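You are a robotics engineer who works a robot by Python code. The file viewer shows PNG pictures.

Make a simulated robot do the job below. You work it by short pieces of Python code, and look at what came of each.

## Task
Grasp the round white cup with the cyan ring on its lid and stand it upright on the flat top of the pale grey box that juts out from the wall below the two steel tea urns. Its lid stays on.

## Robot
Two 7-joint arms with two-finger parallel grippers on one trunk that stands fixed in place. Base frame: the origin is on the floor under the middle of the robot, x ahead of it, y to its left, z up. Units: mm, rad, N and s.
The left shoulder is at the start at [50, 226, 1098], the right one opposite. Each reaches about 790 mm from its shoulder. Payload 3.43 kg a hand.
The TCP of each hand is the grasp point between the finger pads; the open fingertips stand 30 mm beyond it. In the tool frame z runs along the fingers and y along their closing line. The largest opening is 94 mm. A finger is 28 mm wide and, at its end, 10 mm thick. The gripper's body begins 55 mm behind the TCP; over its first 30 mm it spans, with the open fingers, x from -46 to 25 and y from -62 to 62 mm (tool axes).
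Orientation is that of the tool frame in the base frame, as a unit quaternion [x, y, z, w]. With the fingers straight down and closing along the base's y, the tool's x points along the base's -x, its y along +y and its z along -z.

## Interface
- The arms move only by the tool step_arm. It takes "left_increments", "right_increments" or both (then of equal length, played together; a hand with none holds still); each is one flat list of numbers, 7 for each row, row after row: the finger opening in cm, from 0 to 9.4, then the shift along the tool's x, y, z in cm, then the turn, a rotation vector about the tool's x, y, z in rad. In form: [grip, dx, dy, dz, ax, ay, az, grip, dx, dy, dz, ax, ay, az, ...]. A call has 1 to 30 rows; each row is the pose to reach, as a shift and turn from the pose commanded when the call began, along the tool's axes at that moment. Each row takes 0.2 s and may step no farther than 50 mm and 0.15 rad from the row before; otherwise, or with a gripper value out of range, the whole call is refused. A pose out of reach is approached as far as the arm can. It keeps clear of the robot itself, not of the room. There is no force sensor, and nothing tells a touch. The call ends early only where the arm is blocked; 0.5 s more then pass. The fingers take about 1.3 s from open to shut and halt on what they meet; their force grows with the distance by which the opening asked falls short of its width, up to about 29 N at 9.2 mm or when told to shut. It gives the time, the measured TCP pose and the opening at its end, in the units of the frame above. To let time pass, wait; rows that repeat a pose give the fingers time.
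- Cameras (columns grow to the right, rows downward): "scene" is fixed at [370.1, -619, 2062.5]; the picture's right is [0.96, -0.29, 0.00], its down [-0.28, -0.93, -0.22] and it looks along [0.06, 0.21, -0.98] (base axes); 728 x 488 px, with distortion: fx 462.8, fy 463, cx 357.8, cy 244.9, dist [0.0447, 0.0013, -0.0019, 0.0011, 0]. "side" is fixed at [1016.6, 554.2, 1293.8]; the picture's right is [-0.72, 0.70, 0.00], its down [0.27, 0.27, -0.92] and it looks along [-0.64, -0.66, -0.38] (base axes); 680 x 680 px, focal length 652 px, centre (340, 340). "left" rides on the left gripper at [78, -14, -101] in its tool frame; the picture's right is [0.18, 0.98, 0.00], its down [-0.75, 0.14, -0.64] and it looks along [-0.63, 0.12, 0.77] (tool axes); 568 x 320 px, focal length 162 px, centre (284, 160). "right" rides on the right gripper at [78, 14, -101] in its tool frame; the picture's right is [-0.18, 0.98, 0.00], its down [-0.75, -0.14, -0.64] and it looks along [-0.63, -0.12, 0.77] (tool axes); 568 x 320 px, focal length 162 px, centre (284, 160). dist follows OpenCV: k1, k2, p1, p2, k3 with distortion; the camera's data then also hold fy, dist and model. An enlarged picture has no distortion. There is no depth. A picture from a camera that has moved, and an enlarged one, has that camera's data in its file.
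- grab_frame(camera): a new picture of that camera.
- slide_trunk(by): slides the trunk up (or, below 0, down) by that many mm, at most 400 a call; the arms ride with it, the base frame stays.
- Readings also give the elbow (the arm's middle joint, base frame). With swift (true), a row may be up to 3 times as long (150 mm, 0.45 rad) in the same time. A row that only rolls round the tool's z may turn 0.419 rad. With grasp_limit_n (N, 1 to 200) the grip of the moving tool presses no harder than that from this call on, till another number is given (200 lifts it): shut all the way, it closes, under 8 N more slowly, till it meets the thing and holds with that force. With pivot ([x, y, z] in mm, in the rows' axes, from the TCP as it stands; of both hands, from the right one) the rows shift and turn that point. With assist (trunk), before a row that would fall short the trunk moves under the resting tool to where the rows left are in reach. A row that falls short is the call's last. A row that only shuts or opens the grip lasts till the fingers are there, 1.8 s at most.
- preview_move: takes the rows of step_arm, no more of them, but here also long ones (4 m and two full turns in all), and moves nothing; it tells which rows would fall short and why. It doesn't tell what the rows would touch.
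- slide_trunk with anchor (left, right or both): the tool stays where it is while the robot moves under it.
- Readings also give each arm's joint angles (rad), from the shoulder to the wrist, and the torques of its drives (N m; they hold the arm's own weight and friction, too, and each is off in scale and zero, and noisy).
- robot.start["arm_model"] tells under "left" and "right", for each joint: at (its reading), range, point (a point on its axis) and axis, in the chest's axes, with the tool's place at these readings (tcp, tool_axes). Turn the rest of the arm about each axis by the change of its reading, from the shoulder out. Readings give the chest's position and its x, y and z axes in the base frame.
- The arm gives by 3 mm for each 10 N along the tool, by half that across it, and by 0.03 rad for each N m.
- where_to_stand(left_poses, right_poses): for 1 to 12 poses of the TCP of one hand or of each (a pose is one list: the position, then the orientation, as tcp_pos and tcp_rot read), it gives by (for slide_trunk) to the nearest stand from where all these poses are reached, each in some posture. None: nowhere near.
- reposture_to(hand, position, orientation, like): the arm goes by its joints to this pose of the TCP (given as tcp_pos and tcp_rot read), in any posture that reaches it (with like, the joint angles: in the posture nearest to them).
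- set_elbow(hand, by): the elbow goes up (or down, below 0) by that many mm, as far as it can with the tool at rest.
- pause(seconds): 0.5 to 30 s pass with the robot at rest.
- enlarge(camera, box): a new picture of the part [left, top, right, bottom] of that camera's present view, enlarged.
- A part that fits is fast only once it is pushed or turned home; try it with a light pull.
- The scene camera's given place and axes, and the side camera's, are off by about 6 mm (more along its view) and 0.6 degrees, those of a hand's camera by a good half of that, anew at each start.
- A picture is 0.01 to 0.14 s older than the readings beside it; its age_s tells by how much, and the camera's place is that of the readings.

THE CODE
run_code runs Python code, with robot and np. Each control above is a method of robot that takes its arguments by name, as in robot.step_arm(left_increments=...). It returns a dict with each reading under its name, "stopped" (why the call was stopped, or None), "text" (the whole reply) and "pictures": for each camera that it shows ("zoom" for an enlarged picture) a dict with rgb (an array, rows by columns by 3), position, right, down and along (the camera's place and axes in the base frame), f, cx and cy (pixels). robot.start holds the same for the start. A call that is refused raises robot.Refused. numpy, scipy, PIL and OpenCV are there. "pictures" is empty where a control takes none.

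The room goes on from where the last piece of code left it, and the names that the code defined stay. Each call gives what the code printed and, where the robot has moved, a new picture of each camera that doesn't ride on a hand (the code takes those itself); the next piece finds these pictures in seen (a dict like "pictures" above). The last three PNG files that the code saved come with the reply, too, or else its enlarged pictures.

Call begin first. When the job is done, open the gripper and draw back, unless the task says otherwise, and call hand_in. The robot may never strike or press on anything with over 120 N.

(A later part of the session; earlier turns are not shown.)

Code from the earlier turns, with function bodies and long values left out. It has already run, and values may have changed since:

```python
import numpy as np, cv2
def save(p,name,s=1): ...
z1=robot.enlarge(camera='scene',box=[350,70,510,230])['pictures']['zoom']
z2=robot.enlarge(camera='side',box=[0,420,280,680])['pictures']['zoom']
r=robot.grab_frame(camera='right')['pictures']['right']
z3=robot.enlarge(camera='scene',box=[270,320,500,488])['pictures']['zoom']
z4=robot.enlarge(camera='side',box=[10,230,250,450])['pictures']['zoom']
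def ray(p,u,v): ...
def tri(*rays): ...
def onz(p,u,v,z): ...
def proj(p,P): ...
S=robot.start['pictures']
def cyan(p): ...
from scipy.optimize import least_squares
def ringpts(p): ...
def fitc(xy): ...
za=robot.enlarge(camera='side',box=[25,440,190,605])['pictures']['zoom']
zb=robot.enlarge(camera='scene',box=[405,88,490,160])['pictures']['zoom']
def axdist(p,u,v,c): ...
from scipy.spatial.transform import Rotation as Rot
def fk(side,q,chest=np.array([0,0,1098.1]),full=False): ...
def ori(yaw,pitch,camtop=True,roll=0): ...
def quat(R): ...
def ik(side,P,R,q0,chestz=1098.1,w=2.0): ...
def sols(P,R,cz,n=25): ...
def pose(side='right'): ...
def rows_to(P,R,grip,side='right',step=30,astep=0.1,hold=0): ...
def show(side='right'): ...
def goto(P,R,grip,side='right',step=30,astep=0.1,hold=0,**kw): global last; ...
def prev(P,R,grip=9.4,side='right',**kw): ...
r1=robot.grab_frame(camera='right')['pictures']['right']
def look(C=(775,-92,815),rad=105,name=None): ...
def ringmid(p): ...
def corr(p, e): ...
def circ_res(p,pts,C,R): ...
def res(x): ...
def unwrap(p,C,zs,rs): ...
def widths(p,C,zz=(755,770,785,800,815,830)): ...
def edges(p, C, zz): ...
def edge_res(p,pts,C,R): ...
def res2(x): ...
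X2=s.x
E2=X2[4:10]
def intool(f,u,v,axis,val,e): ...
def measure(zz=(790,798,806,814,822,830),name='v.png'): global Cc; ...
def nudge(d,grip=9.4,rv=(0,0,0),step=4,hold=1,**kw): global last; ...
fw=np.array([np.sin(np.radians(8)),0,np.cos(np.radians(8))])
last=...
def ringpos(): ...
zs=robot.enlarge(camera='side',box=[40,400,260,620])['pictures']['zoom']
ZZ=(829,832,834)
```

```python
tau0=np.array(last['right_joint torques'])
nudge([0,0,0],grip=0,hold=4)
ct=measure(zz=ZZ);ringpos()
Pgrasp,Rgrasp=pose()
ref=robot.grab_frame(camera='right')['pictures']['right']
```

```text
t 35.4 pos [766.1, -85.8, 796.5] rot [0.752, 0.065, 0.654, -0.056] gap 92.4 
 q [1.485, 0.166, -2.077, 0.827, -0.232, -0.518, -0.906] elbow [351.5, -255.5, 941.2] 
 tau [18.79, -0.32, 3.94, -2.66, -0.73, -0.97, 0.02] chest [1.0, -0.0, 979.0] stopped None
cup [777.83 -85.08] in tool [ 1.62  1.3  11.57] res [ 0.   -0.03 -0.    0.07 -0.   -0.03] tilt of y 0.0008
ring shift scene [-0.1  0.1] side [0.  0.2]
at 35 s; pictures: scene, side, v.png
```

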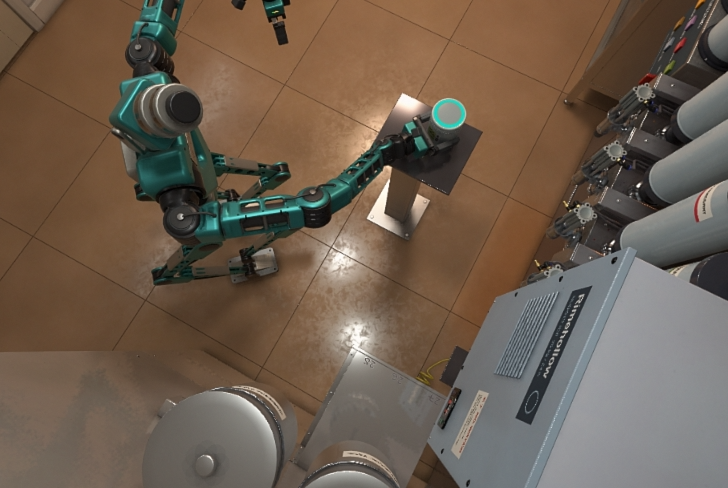

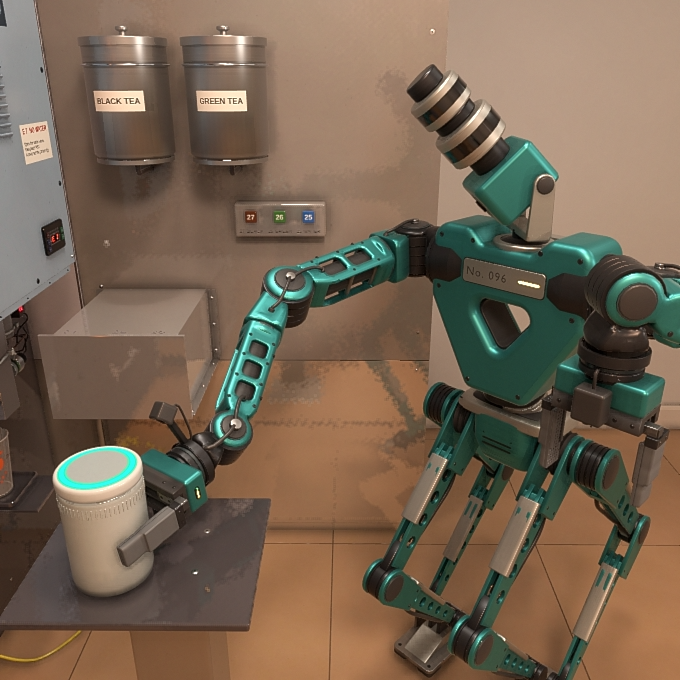

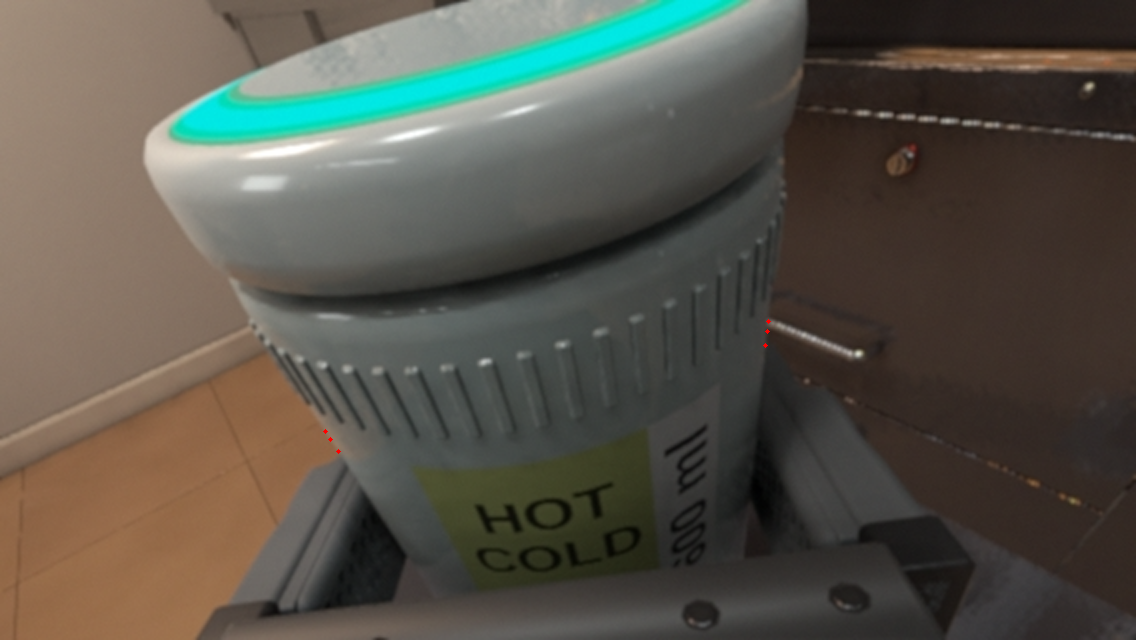

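```python
up=Rgrasp.T@[0,0,1.]
nudge(up*15,grip=0,step=3,hold=2)
def slip():
    f=robot.grab_frame(camera='right')['pictures']['right']
    a=cv2.cvtColor(np.asarray(ref['rgb']).astype(np.uint8),cv2.COLOR_RGB2GRAY);b=cv2.cvtColor(np.asarray(f['rgb']).astype(np.uint8),cv2.COLOR_RGB2GRAY)
    out=[]
    for (x0,y0,x1,y1) in [(245,150,315,182),(200,25,330,70)]:
        t=cv2.resize(a[y0:y1,x0:x1],None,fx=4,fy=4);s=cv2.resize(b[y0-15:y1+15,x0-15:x1+15],None,fx=4,fy=4)
        m=cv2.matchTemplate(s,t,cv2.TM_CCOEFF_NORMED);_,mx,_,loc=cv2.minMaxLoc(m)
        out.append((loc[0]/4-15,loc[1]/4-15,round(mx,2)))
    print('slip px',out);save(f,'r.png',2);return f
slip();print(np.array(last['right_joint torques'])-tau0)
zs=robot.enlarge(camera='side',box=[40,400,260,620])['pictures']['zoom'];save(zs,'zs.png',1.2)
```

```text
t 36.9 pos [766.8, -86.1, 812.3] rot [0.751, 0.066, 0.654, -0.056] gap 92.4 
 q [1.524, 0.18, -2.082, 0.869, -0.176, -0.524, -0.949] elbow [349.0, -263.0, 955.1] 
 tau [20.97, -0.91, 4.82, -3.51, -1.16, -1.41, 0.09] chest [1.3, -0.0, 978.9] stopped None
slip px [(0.0, 0.0, 0.99), (0.25, 0.0, 1.0)]
[ 2.39 -0.83  1.01 -1.05 -0.49 -0.41  0.05]
at 37 s; pictures: scene, side, r.png, zs.png
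```

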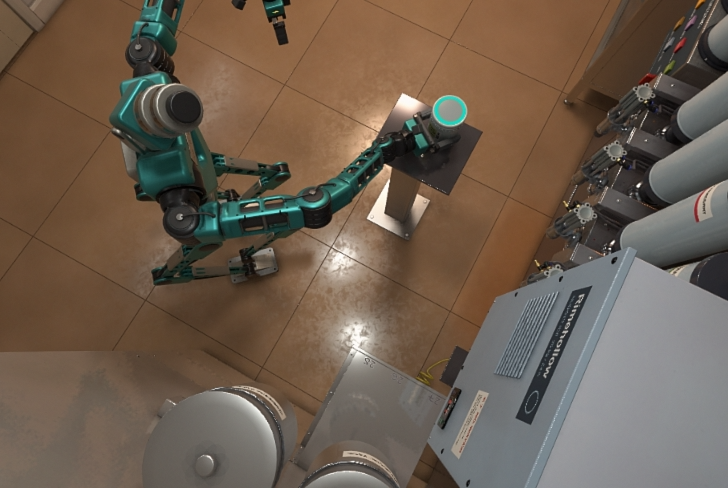

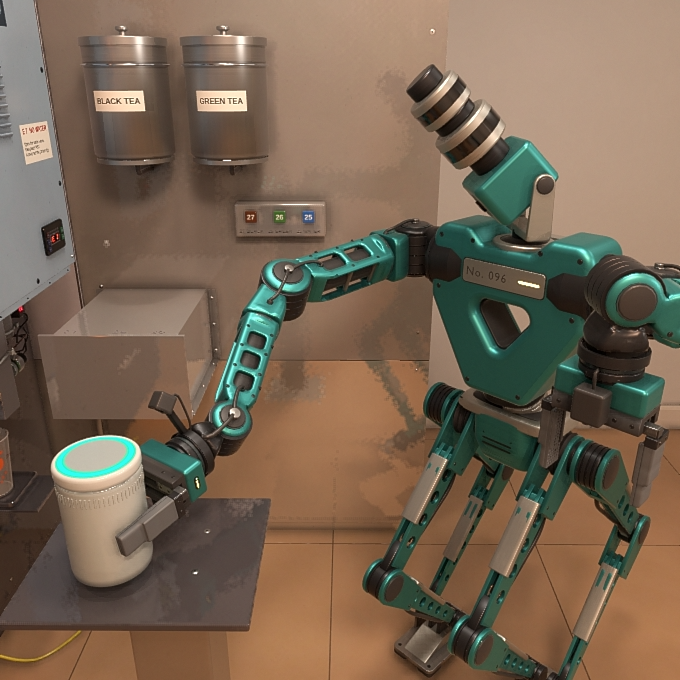

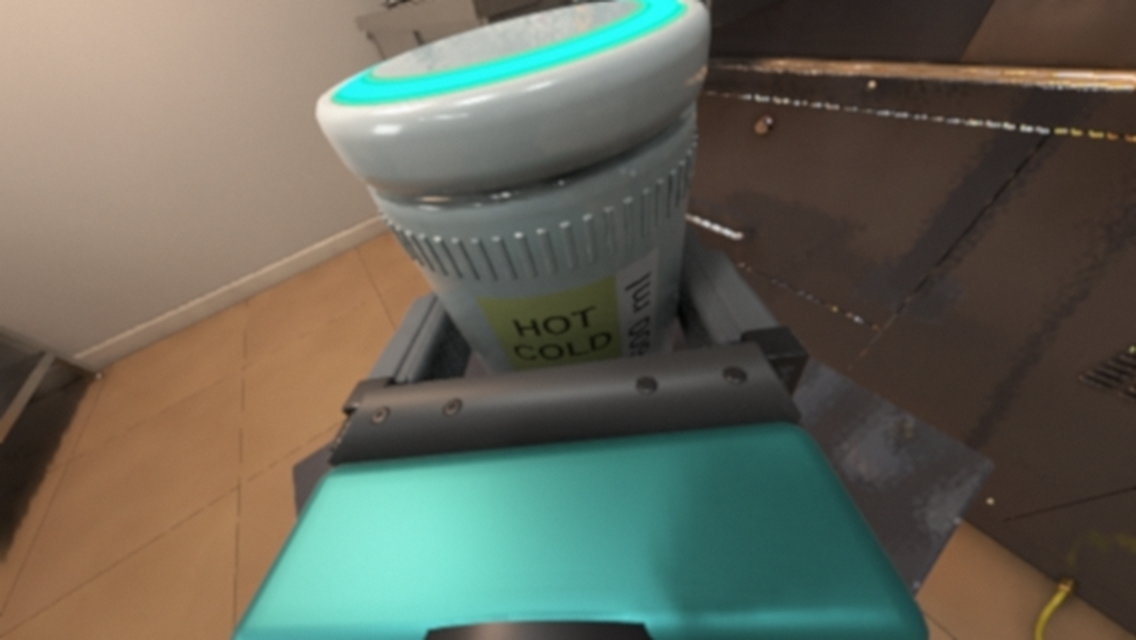

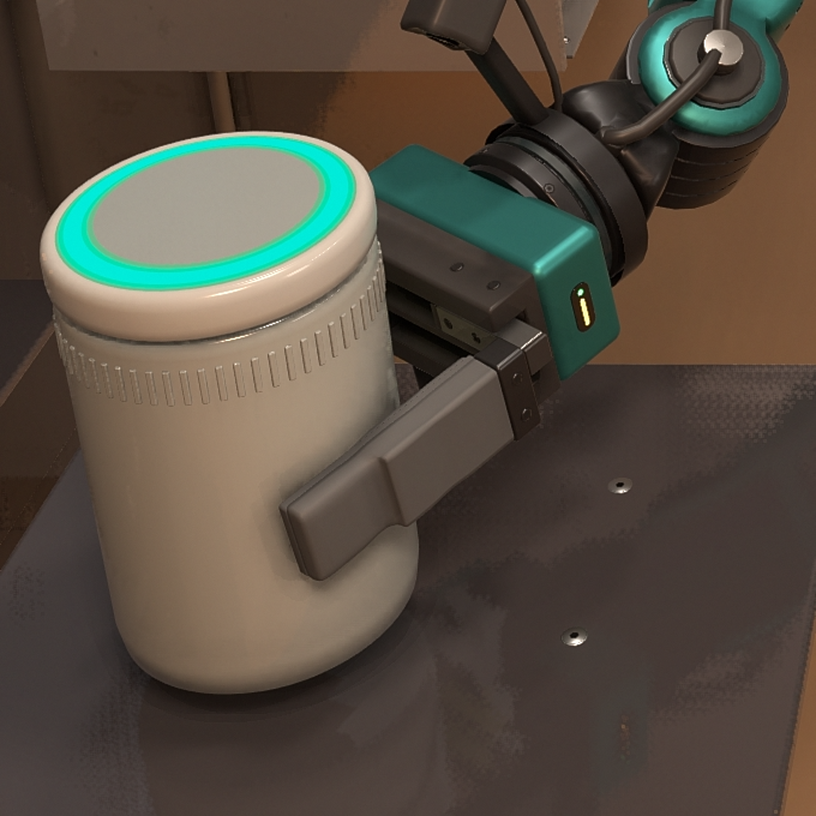

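```python
ringtool=Rgrasp.T@(np.array([776.6,-84.9,881.0])-Pgrasp)
print('ring in tool',ringtool)
cal=[dict(W=np.array([776.6,-84.9,881.0]),scene=zb,side=za)]
def zoomat(cam,W,h):
    c=proj(S[cam],W);Wd,H=(728,488) if cam=='scene' else (680,680)
    x0=int(np.clip(c[0]-h,0,Wd-2*h));y0=int(np.clip(c[1]-h,0,H-2*h))
    return robot.enlarge(camera=cam,box=[x0,y0,x0+2*h,y0+2*h])['pictures']['zoom']
def record():
    P,R=pose();W=P+R@ringtool
    cal.append(dict(W=W,scene=zoomat('scene',W,45),side=zoomat('side',W,70)))
def yawed(y): return Rot.from_euler('z',y-10,degrees=True).as_matrix()@Rgrasp
for P,y in [([750,-89,900],10),([660,-300,900],-15),([560,-490,900],-42)]:
    prev(P,yawed(y),0)
    goto(P,yawed(y),0,step=14,astep=0.04,hold=1)
    if last['stopped']: break
    record()
f=slip()
def onplane(p,u,v,nv):
    o,d=ray(p,u,v);n=np.array([.715,.70,0]);return (o+d*(nv-o@n)/(d@n)).round(0)
print('panel',onplane(S['side'],237,202,-470),onplane(S['side'],326,237,-470))
print('urn bottom',onplane(S['side'],140,160,-400),onplane(S['side'],145,172,-400))
```

```text
ring in tool [85.13864675  0.97500642 -1.33048589]
every row is in reach
t 39.0 pos [749.4, -89.8, 900.9] rot [0.752, 0.066, 0.654, -0.056] gap 92.1 
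 q [1.745, 0.276, -2.122, 1.121, 0.075, -0.579, -1.115] elbow [343.2, -291.6, 1023.9] 
 tau [21.22, -0.2, 5.4, -3.87, -1.19, -0.93, 0.04] chest [-0.7, -0.7, 983.6] stopped None
every row is in reach
t 42.8 pos [659.6, -299.5, 898.1] rot [0.746, -0.1, 0.652, 0.088] gap 92.0 
 q [1.836, 0.785, -2.143, 1.66, 0.093, -1.042, -1.196] elbow [269.7, -427.1, 1034.2] 
 tau [17.12, -2.57, 6.3, -2.63, -1.77, -0.89, 0.03] chest [0.2, -0.3, 985.4] stopped None
every row is in reach
t 46.6 pos [561.6, -489.8, 899.7] rot [0.707, -0.273, 0.608, 0.234] gap 92.0 
 q [1.899, 1.19, -2.155, 1.817, 0.124, -1.288, -1.3] elbow [174.7, -501.2, 1010.8] 
 tau [12.27, -4.48, 6.47, -1.64, -2.04, -0.8, 0.07] chest [-1.2, 0.3, 982.5] stopped None
slip px [(0.75, -0.5, 0.98), (13.75, -1.25, 0.92)]
panel [  87. -760. 1000.] [ -64. -606.  915.]
urn bottom [ 279. -856. 1107.] [ 273. -850. 1080.]
at 47 s; pictures: scene, side, r.png
```

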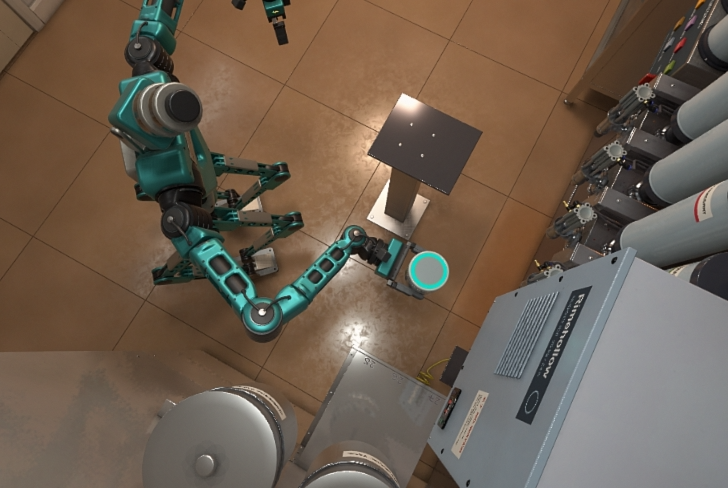

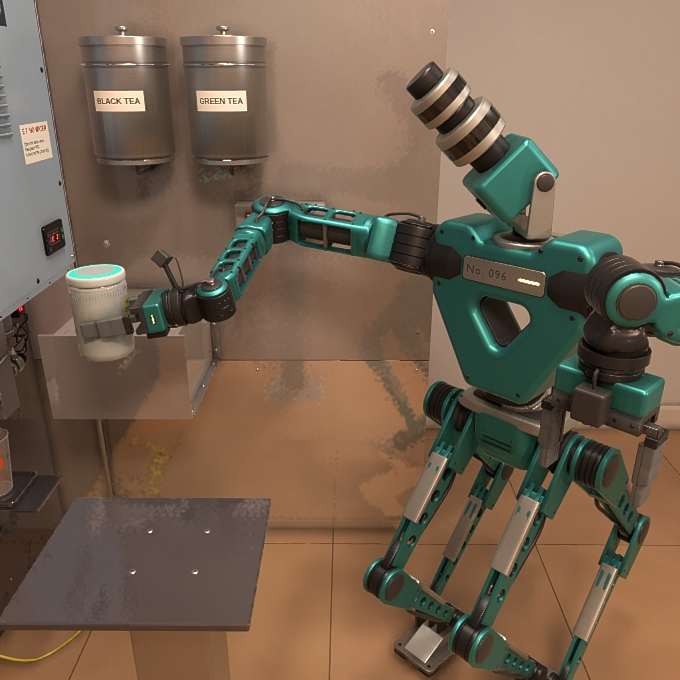

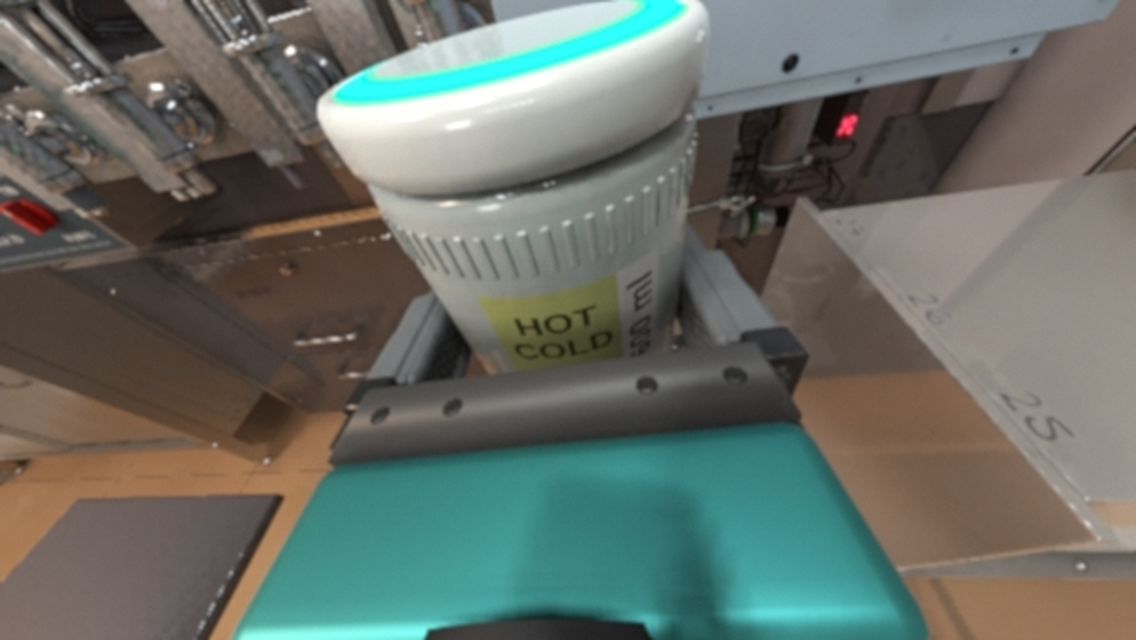

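```python
boxviews=[f]
for P,y in [([480,-610,900],-64),([410,-700,900],-76)]:
    prev(P,yawed(y),0)
    goto(P,yawed(y),0,step=12,astep=0.04,hold=1)
    if last['stopped']: break
    record(); boxviews.append(slip())
save(boxviews[1],'b1.png',2)
zs=robot.enlarge(camera='side',box=[20,170,340,430])['pictures']['zoom'];save(zs,'zs.png',1.5)
```

```text
every row is in reach
t 49.5 pos [476.9, -609.8, 900.0] rot [0.638, -0.401, 0.557, 0.349] gap 92.0 
 q [1.89, 1.391, -2.114, 1.766, 0.122, -1.45, -1.347] elbow [121.4, -519.7, 995.2] 
 tau [10.86, -5.44, 6.34, -1.25, -2.1, -0.66, 0.01] chest [-1.2, 0.2, 982.5] stopped None
slip px [(0.75, -0.5, 0.96), (15.0, -1.25, 0.92)]
every row is in reach
t 52.5 pos [413.3, -700.0, 901.1] rot [0.594, -0.465, 0.516, 0.406] gap 92.0 
 q [1.876, 1.539, -2.059, 1.653, 0.106, -1.419, -1.407] elbow [77.3, -532.8, 983.2] 
 tau [8.99, -5.69, 6.36, -1.52, -2.11, -0.53, 0.01] chest [-1.2, 0.2, 982.5] stopped None
slip px [(0.75, -0.5, 0.92), (15.0, -0.25, 0.91)]
at 53 s; pictures: scene, side, r.png, b1.png, zs.png
```

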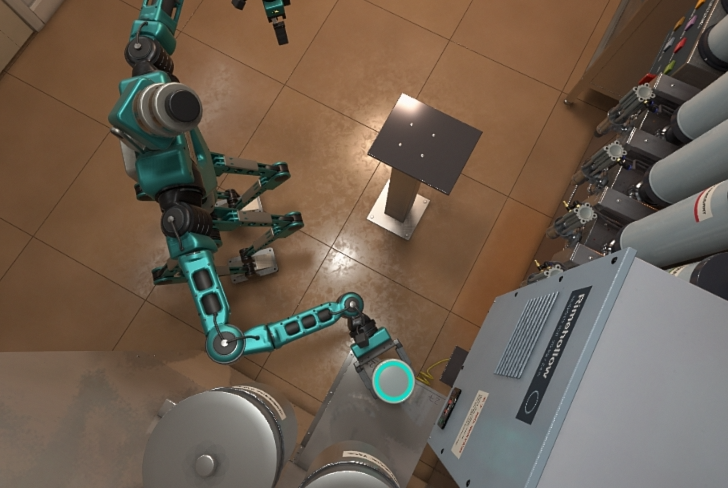

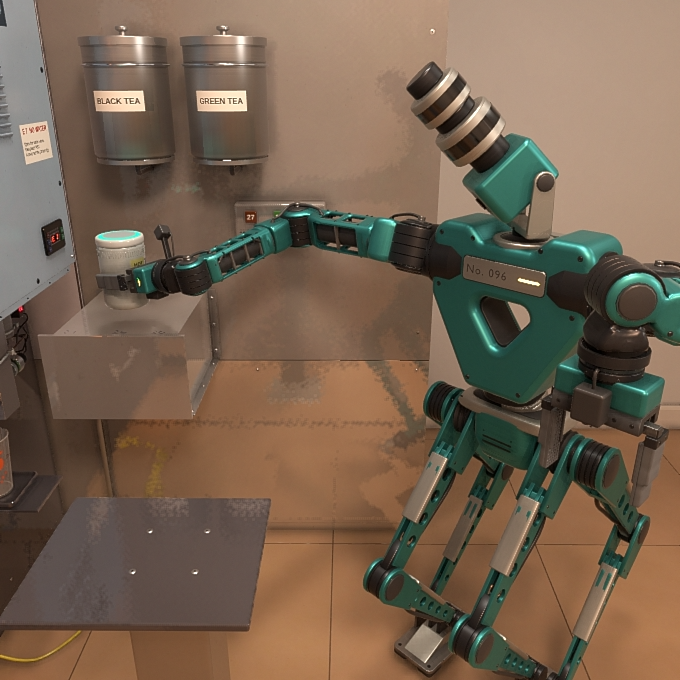

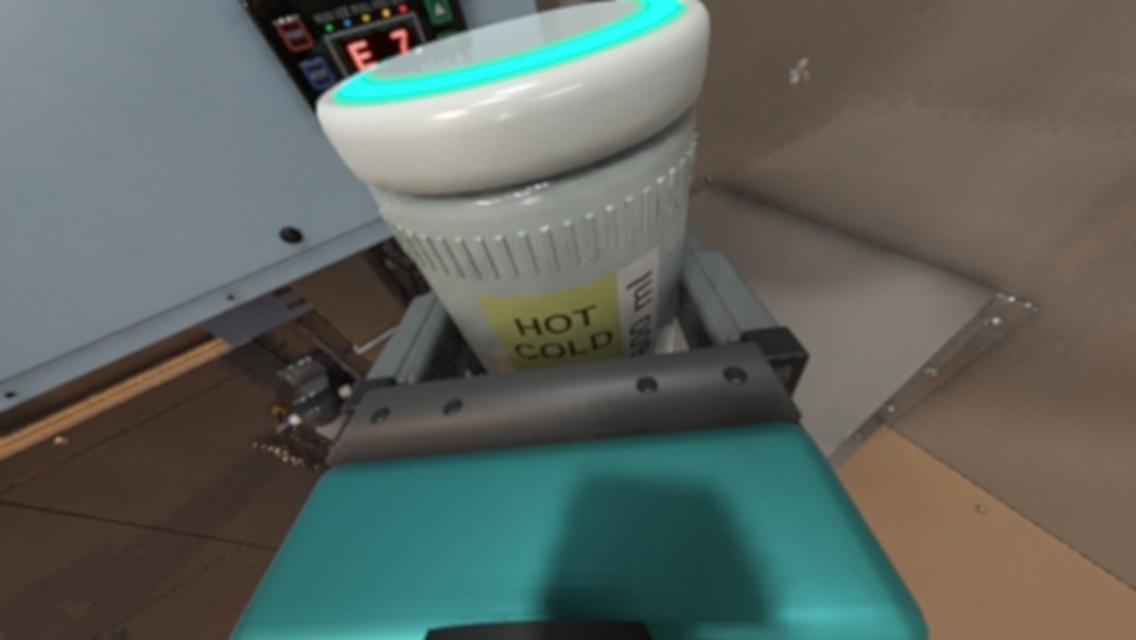

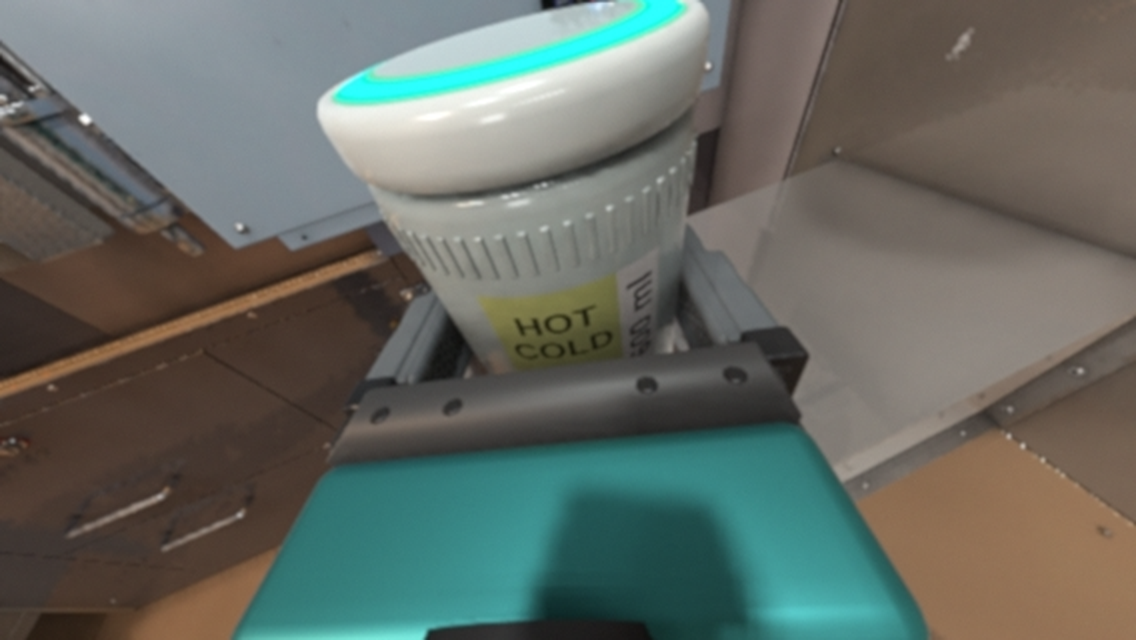

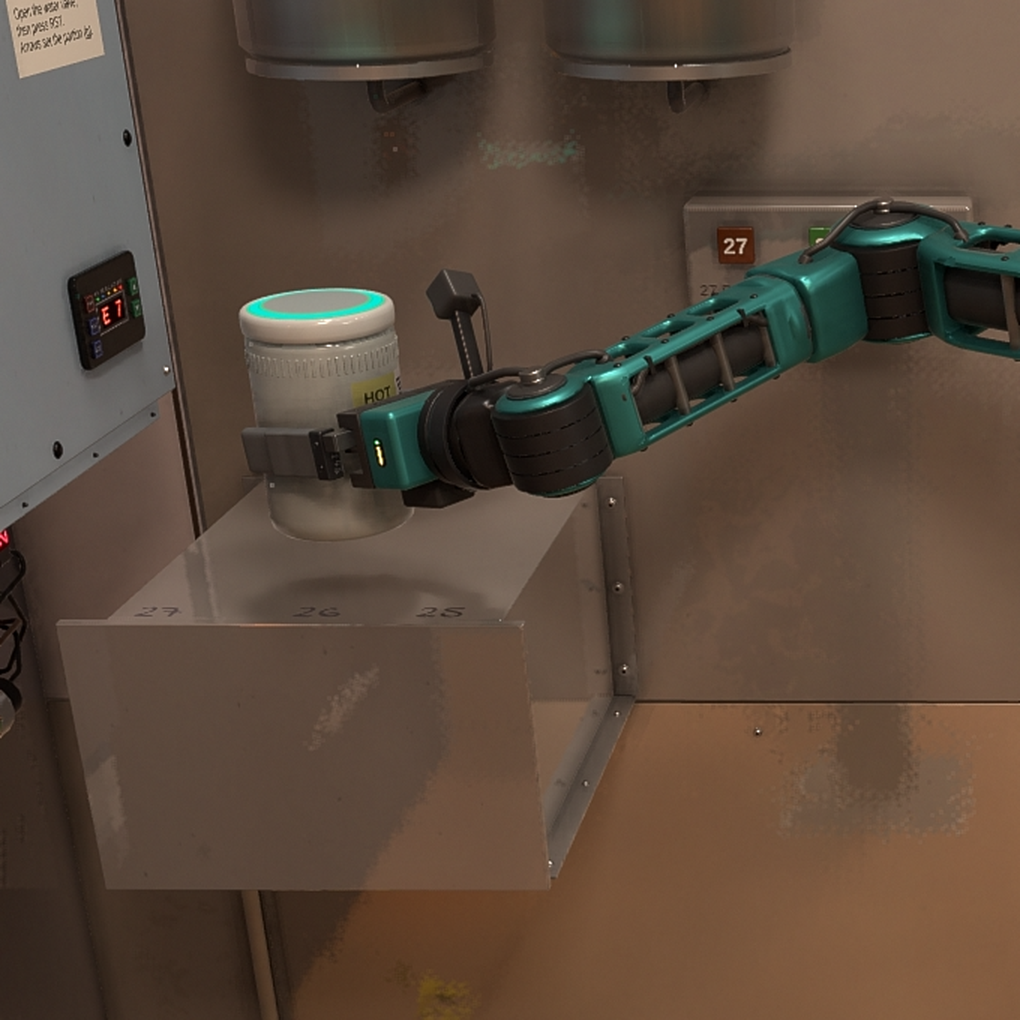

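```python
for c_ in cal:
    for k in ('scene','side'): c_[k+'_r']=ringmid(c_[k])
sA=X2[10:13];sC=X2[13:16]
def fitcam(k,pts):
    def rs(e):
        out=[]
        for c_ in cal:
            p=corr(c_[k],e);dep=(c_['W']-p['position'])@p['along']
            out+=list(circ_res(p,c_[k+'_r'],c_['W'],37.6)*dep/0.8/np.sqrt(len(c_[k+'_r'])/4))
        for p,u,v,W in pts:
            p=corr(p,e);dep=(W-p['position'])@p['along']
            out+=list((proj(p,W)-[u,v])/p['f']*dep/1.2)
        return np.r_[out,e[:3]/[6,6,12],e[3:]/0.0105]
    s=least_squares(rs,np.zeros(6),x_scale=[1,1,1,.002,.002,.002]);print(k,s.x.round(4),'chi2',(s.fun**2).sum().round(1),s.fun[-6-2*len(pts):-6].round(1));return s.x
Esc=fitcam('scene',[(zb,184/1.5,362/1.5,sA),(zb,293/1.5,678/1.5,sC)])
Esi=fitcam('side',[(z2,473.5,416.5,sA),(z2,367,317.5,sC)])
Z1,Z2,Z3,Z4=corr(z1,Esc),corr(z2,Esi),corr(z3,Esc),corr(z4,Esi)
print('screws',tri(ray(Z1,308,162.5),ray(Z2,473.5,416.5)),tri(ray(Z1,273.5,224),ray(Z2,503.5,318.5)))
print('ped corners',tri(ray(Z1,279,69),ray(Z2,605,543)),tri(ray(Z1,173,251),ray(Z2,657,240)))
for n,(a1,b1),(a2,b2) in [('corner',(408,109),(741,489)),('25',(478,187),(630,477)),('26',(603,255),(465,477)),('27',(760,346),(254,476)),('back',(160,622),(838,295))]:
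    print(n,tri(ray(Z3,a1/1.5,b1/1.5),ray(Z4,a2/1.5,b2/1.5)))
B0=corr(boxviews[0],E2)
print('25 hand',tri(ray(B0,1033/2,415/2),ray(corr(r,E2),410/2,202/2),ray(corr(r1,E2),176/2,150/2)),tri(ray(B0,1033/2,415/2),ray(Z3,478/1.5,187/1.5)))
print('26 hand',tri(ray(B0,926/2,309/2),ray(Z3,603/1.5,255/1.5)))
for u,v in [(397,294),(838,295),(190,485),(716,485)]:
    W=onz(Z4,u/1.5,v/1.5,768);print(W,'u',round(W@[.70,-.715,0]),'n',round(W@[.715,.70,0]))
```

```text
scene [-0.3473  8.2167  8.0827  0.0005 -0.0108 -0.0064] chi2 21.2 [ 0.2  0.5 -0.1 -0.5]
side [-3.4046  1.7915 -4.6907  0.0033  0.0059  0.0032] chi2 20.3 [-0.3 -1.1 -0.7  0. ]
screws (array([706.9, -16.5, 732. ]), [0.4, 0.4]) (array([653.1, -70.4, 731.6]), [0.2, 0.2])
ped corners (array([709.8,  93.4, 730.6]), [0.8, 0.8]) (array([547.8, -68.7, 730.3]), [0.3, 0.3])
corner (array([ 347.7, -606.7,  773.5]), [0.4, 0.4])
25 (array([ 376.5, -663.9,  772. ]), [0.5, 0.5])
26 (array([ 437.4, -723.3,  772.2]), [0.0, 0.0])
27 (array([ 512.9, -800.5,  772.1]), [0.9, 0.9])
back (array([ 126.6, -848.3,  771.2]), [0.3, 0.3])
25 hand (array([ 377.7, -668. ,  766.8]), [1.9, 1.9, 1.6]) (array([ 378.4, -664.8,  770.1]), [2.5, 2.5])
26 hand (array([ 439.9, -724. ,  769.8]), [2.4, 2.4])
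[  314.6 -1051.2   768. ] u 972 n -511
[ 121.4 -856.9  768. ] u 698 n -513
[ 538.4 -822.5  768. ] u 965 n -191
[ 346.4 -632.5  768. ] u 695 n -195
at 53 s; pictures: none, as the robot has not moved
```

```python
Rp=yawed(-82)
for P in ([360,-782,885],[360,-782,852]):
    prev(P,Rp,0)
    goto(P,Rp,0,step=8,astep=0.03,hold=2)
    if last['stopped']: break
slip()
P,R=pose();print('cup axis',R@Rgrasp.T@[0,0,1.])
zs=robot.enlarge(camera='side',box=[70,220,220,370])['pictures']['zoom'];save(zs,'zs.png',1.5)
```

```text
every row is in reach
t 55.6 pos [359.3, -781.8, 885.7] rot [0.57, -0.495, 0.495, 0.43] gap 92.0 
 q [1.824, 1.63, -2.032, 1.466, 0.087, -1.246, -1.398] elbow [52.5, -528.8, 974.4] 
 tau [7.05, -4.65, 6.27, -1.15, -2.1, -0.54, 0.02] chest [-1.3, 0.1, 982.4] stopped None
every row is in reach
t 57.2 pos [360.2, -782.3, 852.6] rot [0.57, -0.495, 0.495, 0.43] gap 92.0 
 q [1.751, 1.592, -2.084, 1.431, 0.082, -1.234, -1.269] elbow [60.4, -533.4, 976.0] 
 tau [6.96, -4.2, 5.97, -1.91, -1.93, -0.6, 0.03] chest [-1.3, 0.1, 982.5] stopped None
slip px [(0.75, -0.5, 0.91), (-5.25, 6.75, 0.9)]
cup axis [-0.000466   -0.00131488  0.99999903]
at 57 s; pictures: scene, side, r.png, zs.png
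```

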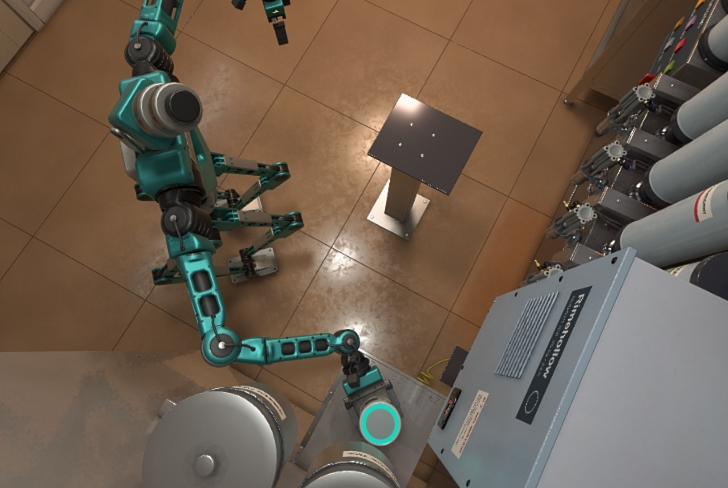

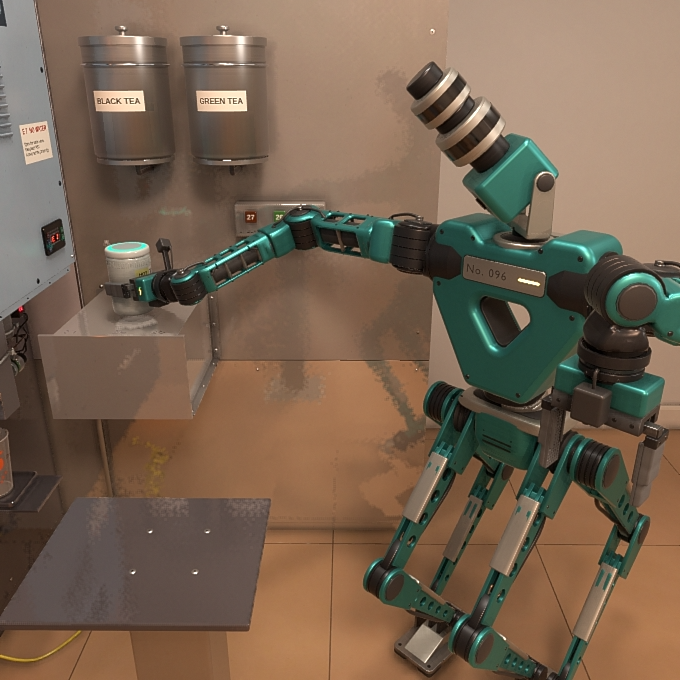

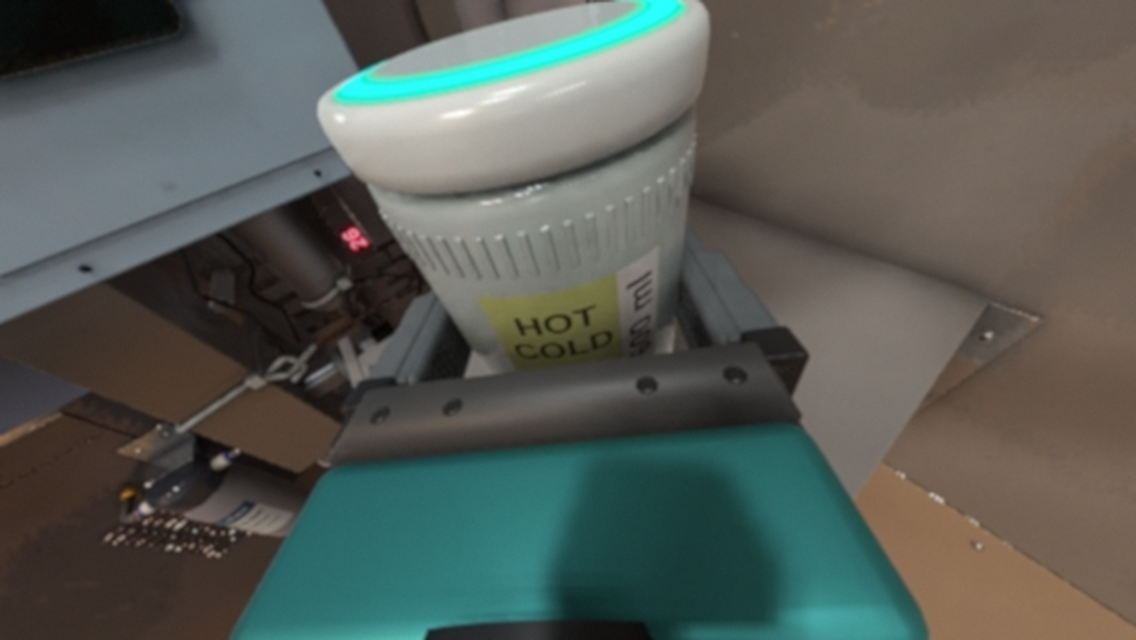

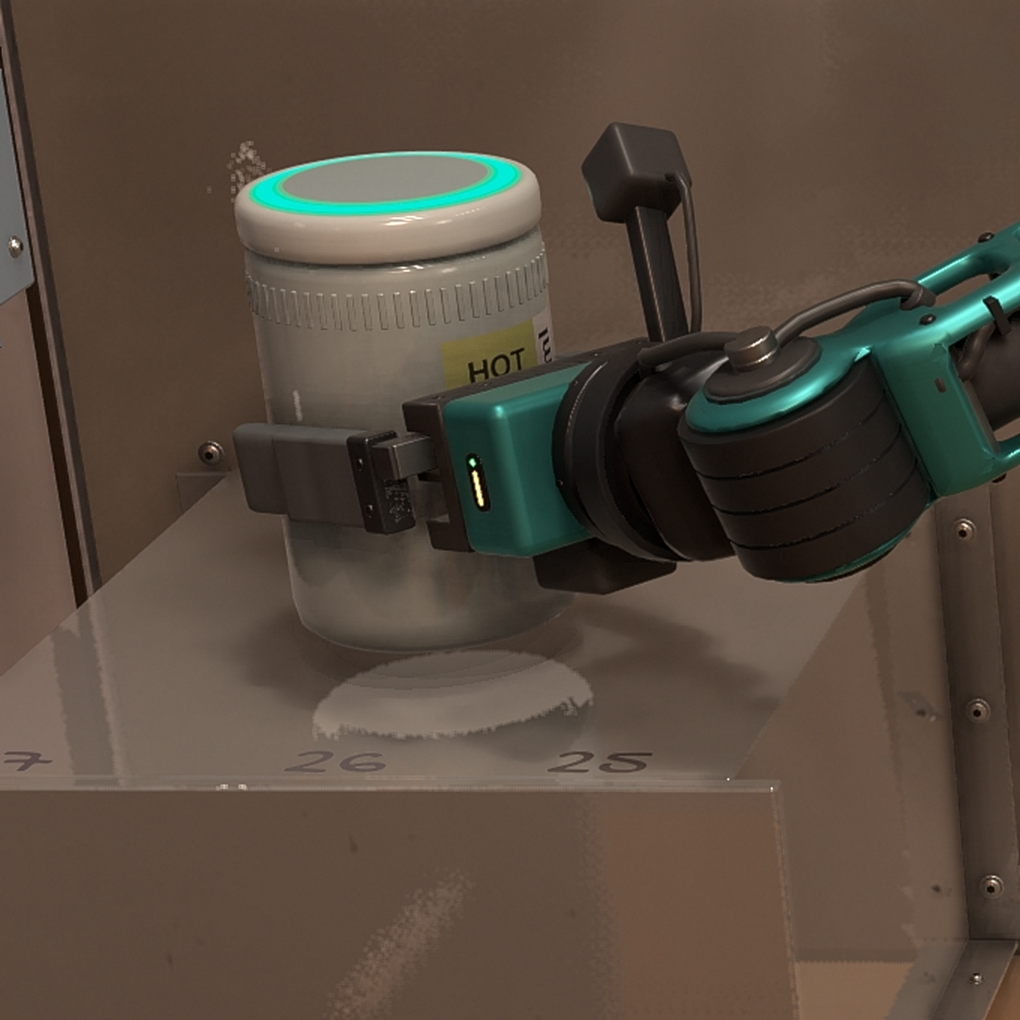

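```python
t5=[]
for i,d in enumerate([8,2,2,2,1.5,1.5,1.5,1.5]):
    nudge(-up*d,grip=0,step=1.5 if i else 2,hold=1)
    tq=last['right_joint torques'][4];t5.append((last['right_tcp_pos'][2],tq))
    if tq>-1.45 or last['stopped']: break
print(t5);slip()
zs=robot.enlarge(camera='side',box=[70,220,220,370])['pictures']['zoom'];save(zs,'zs.png',1.5)
```

```text
t 58.2 pos [361.0, -782.0, 846.1] rot [0.57, -0.495, 0.495, 0.431] gap 92.0 
 q [1.731, 1.58, -2.098, 1.419, 0.082, -1.23, -1.236] elbow [65.4, -530.7, 973.3] 
 tau [6.81, -3.87, 5.79, -2.05, -1.95, -0.8, 0.04] chest [-1.2, 0.1, 982.4] stopped None
t 58.9 pos [360.0, -783.7, 842.3] rot [0.57, -0.495, 0.495, 0.43] gap 92.0 
 q [1.726, 1.578, -2.1, 1.415, 0.082, -1.229, -1.229] elbow [66.6, -529.5, 973.9] 
 tau [6.92, -3.91, 5.69, -1.93, -2.03, -0.78, 0.06] chest [-1.3, 0.1, 982.4] stopped None
t 59.6 pos [361.1, -784.3, 840.2] rot [0.57, -0.495, 0.495, 0.43] gap 92.0 
 q [1.721, 1.573, -2.103, 1.408, 0.084, -1.225, -1.22] elbow [69.0, -530.5, 975.5] 
 tau [7.12, -3.71, 5.85, -2.15, -2.03, -0.79, 0.05] chest [-1.2, 0.1, 982.4] stopped None
t 60.3 pos [360.4, -784.7, 837.3] rot [0.571, -0.495, 0.495, 0.43] gap 92.0 
 q [1.716, 1.573, -2.107, 1.407, 0.082, -1.223, -1.211] elbow [69.0, -530.5, 975.5] 
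 tau [6.94, -2.56, 5.75, -1.51, -2.06, -0.86, 0.07] chest [-1.3, 0.1, 982.4] stopped None
t 60.9 pos [360.3, -783.2, 838.2] rot [0.57, -0.496, 0.494, 0.431] gap 92.0 
 q [1.712, 1.569, -2.108, 1.407, 0.08, -1.227, -1.208] elbow [69.2, -531.2, 975.5] 
 tau [6.36, -3.24, 5.31, -1.99, -1.41, -0.35, 0.1] chest [-1.4, 0.3, 982.5] stopped None
[(846.1, -1.95), (842.3, -2.03), (840.2, -2.03), (837.3, -2.06), (838.2, -1.41)]
slip px [(0.75, -0.25, 0.92), (-4.5, 6.75, 0.9)]
at 61 s; pictures: scene, side, r.png, zs.png
```

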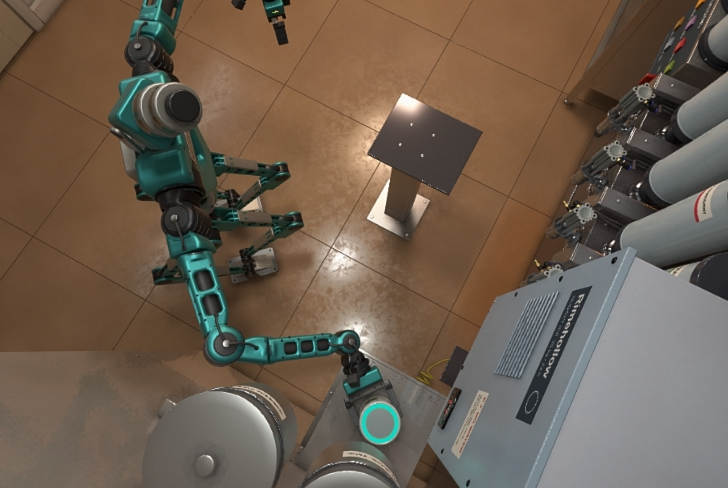

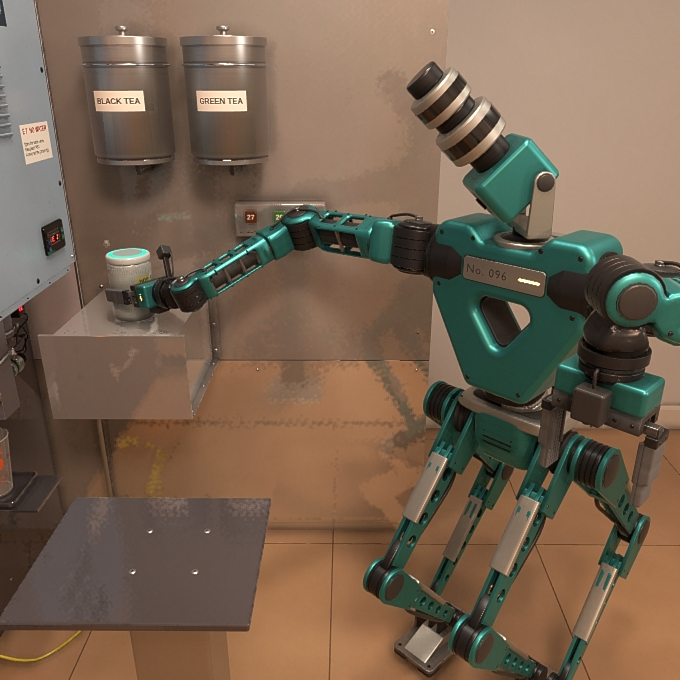

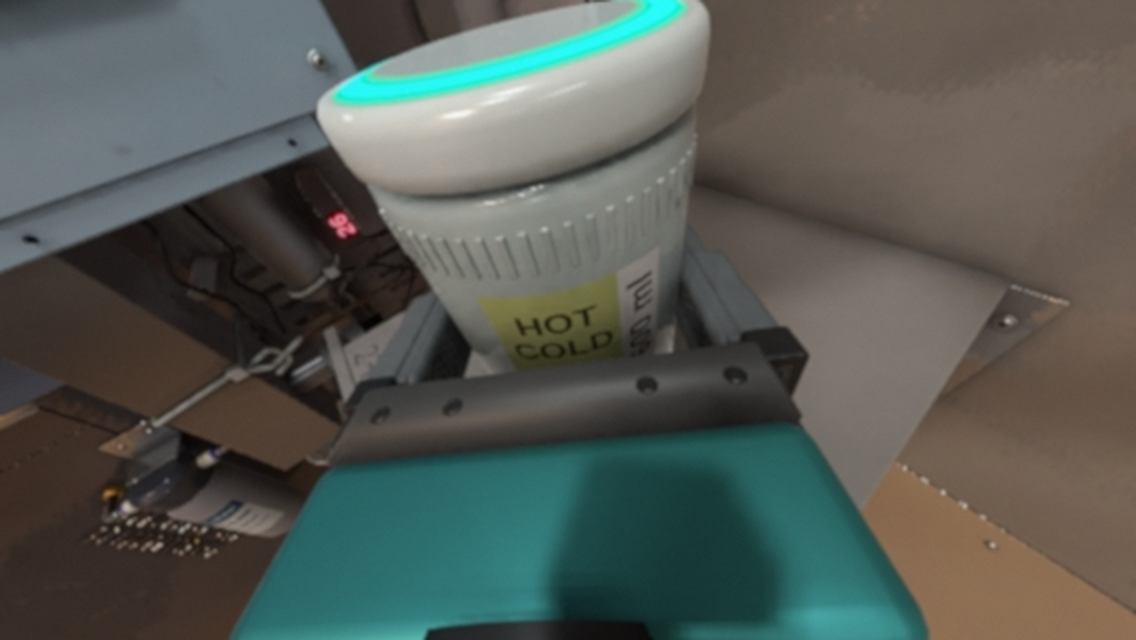

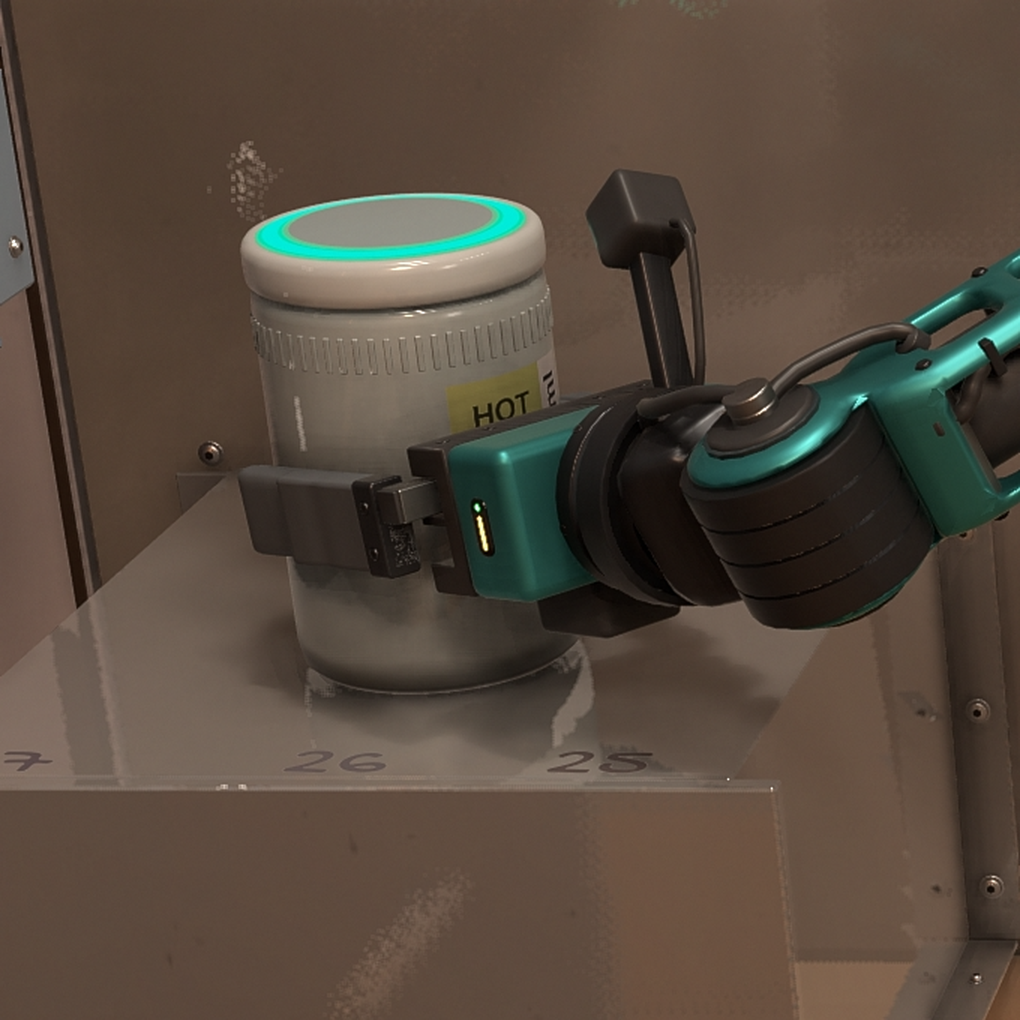

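```python
def ring2():
    W=np.array([362,-795,922.])
    a_=corr(zoomat('scene',W,40),Esc);b_=corr(zoomat('side',W,60),Esi)
    pa,pb=ringmid(a_),ringmid(b_)
    s=least_squares(lambda c:np.r_[circ_res(a_,pa,c,37.6),circ_res(b_,pb,c,37.6)]*1300,W)
    print('ring',s.x.round(1),'rms mm',np.sqrt(np.mean(s.fun**2)).round(2));return s.x
ring2()
nudge([0,0,0],grip=9.4,hold=4)
ring2()
nudge(-fw*12+up*1,step=1.5,hold=1)
ring2()
nudge(-fw*14,step=1.5,hold=1)
ring2()
f=robot.grab_frame(camera='right')['pictures']['right'];save(f,'r.png',2)
```

```text
ring [ 360.4 -794.3  921.7] rms mm 0.37
t 62.5 pos [359.8, -783.9, 836.2] rot [0.57, -0.495, 0.494, 0.431] gap 94.0 
 q [1.71, 1.567, -2.11, 1.405, 0.08, -1.225, -1.203] elbow [69.2, -531.2, 975.5] 
 tau [6.3, -2.29, 4.98, -1.64, -1.3, -0.55, 0.04] chest [-1.4, 0.4, 982.5] stopped None
ring [ 360.4 -794.3  921.7] rms mm 0.37
t 64.7 pos [357.4, -772.7, 838.0] rot [0.57, -0.496, 0.494, 0.431] gap 94.0 
 q [1.709, 1.583, -2.1, 1.459, 0.073, -1.267, -1.208] elbow [61.4, -532.6, 972.4] 
 tau [5.83, -3.0, 5.12, -1.38, -1.27, -0.67, 0.0] chest [-1.4, 0.4, 982.5] stopped None
ring [ 360.4 -794.3  921.7] rms mm 0.37
t 67.0 pos [356.7, -758.4, 835.6] rot [0.57, -0.495, 0.495, 0.431] gap 94.0 
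 q [1.703, 1.599, -2.089, 1.522, 0.065, -1.316, -1.208] elbow [60.5, -530.9, 974.1] 
 tau [6.39, -2.3, 5.08, -1.45, -1.27, -0.49, 0.03] chest [-1.4, 0.4, 982.5] stopped None
ring [ 360.4 -794.3  921.7] rms mm 0.37
at 67 s; pictures: scene, side, r.png
```

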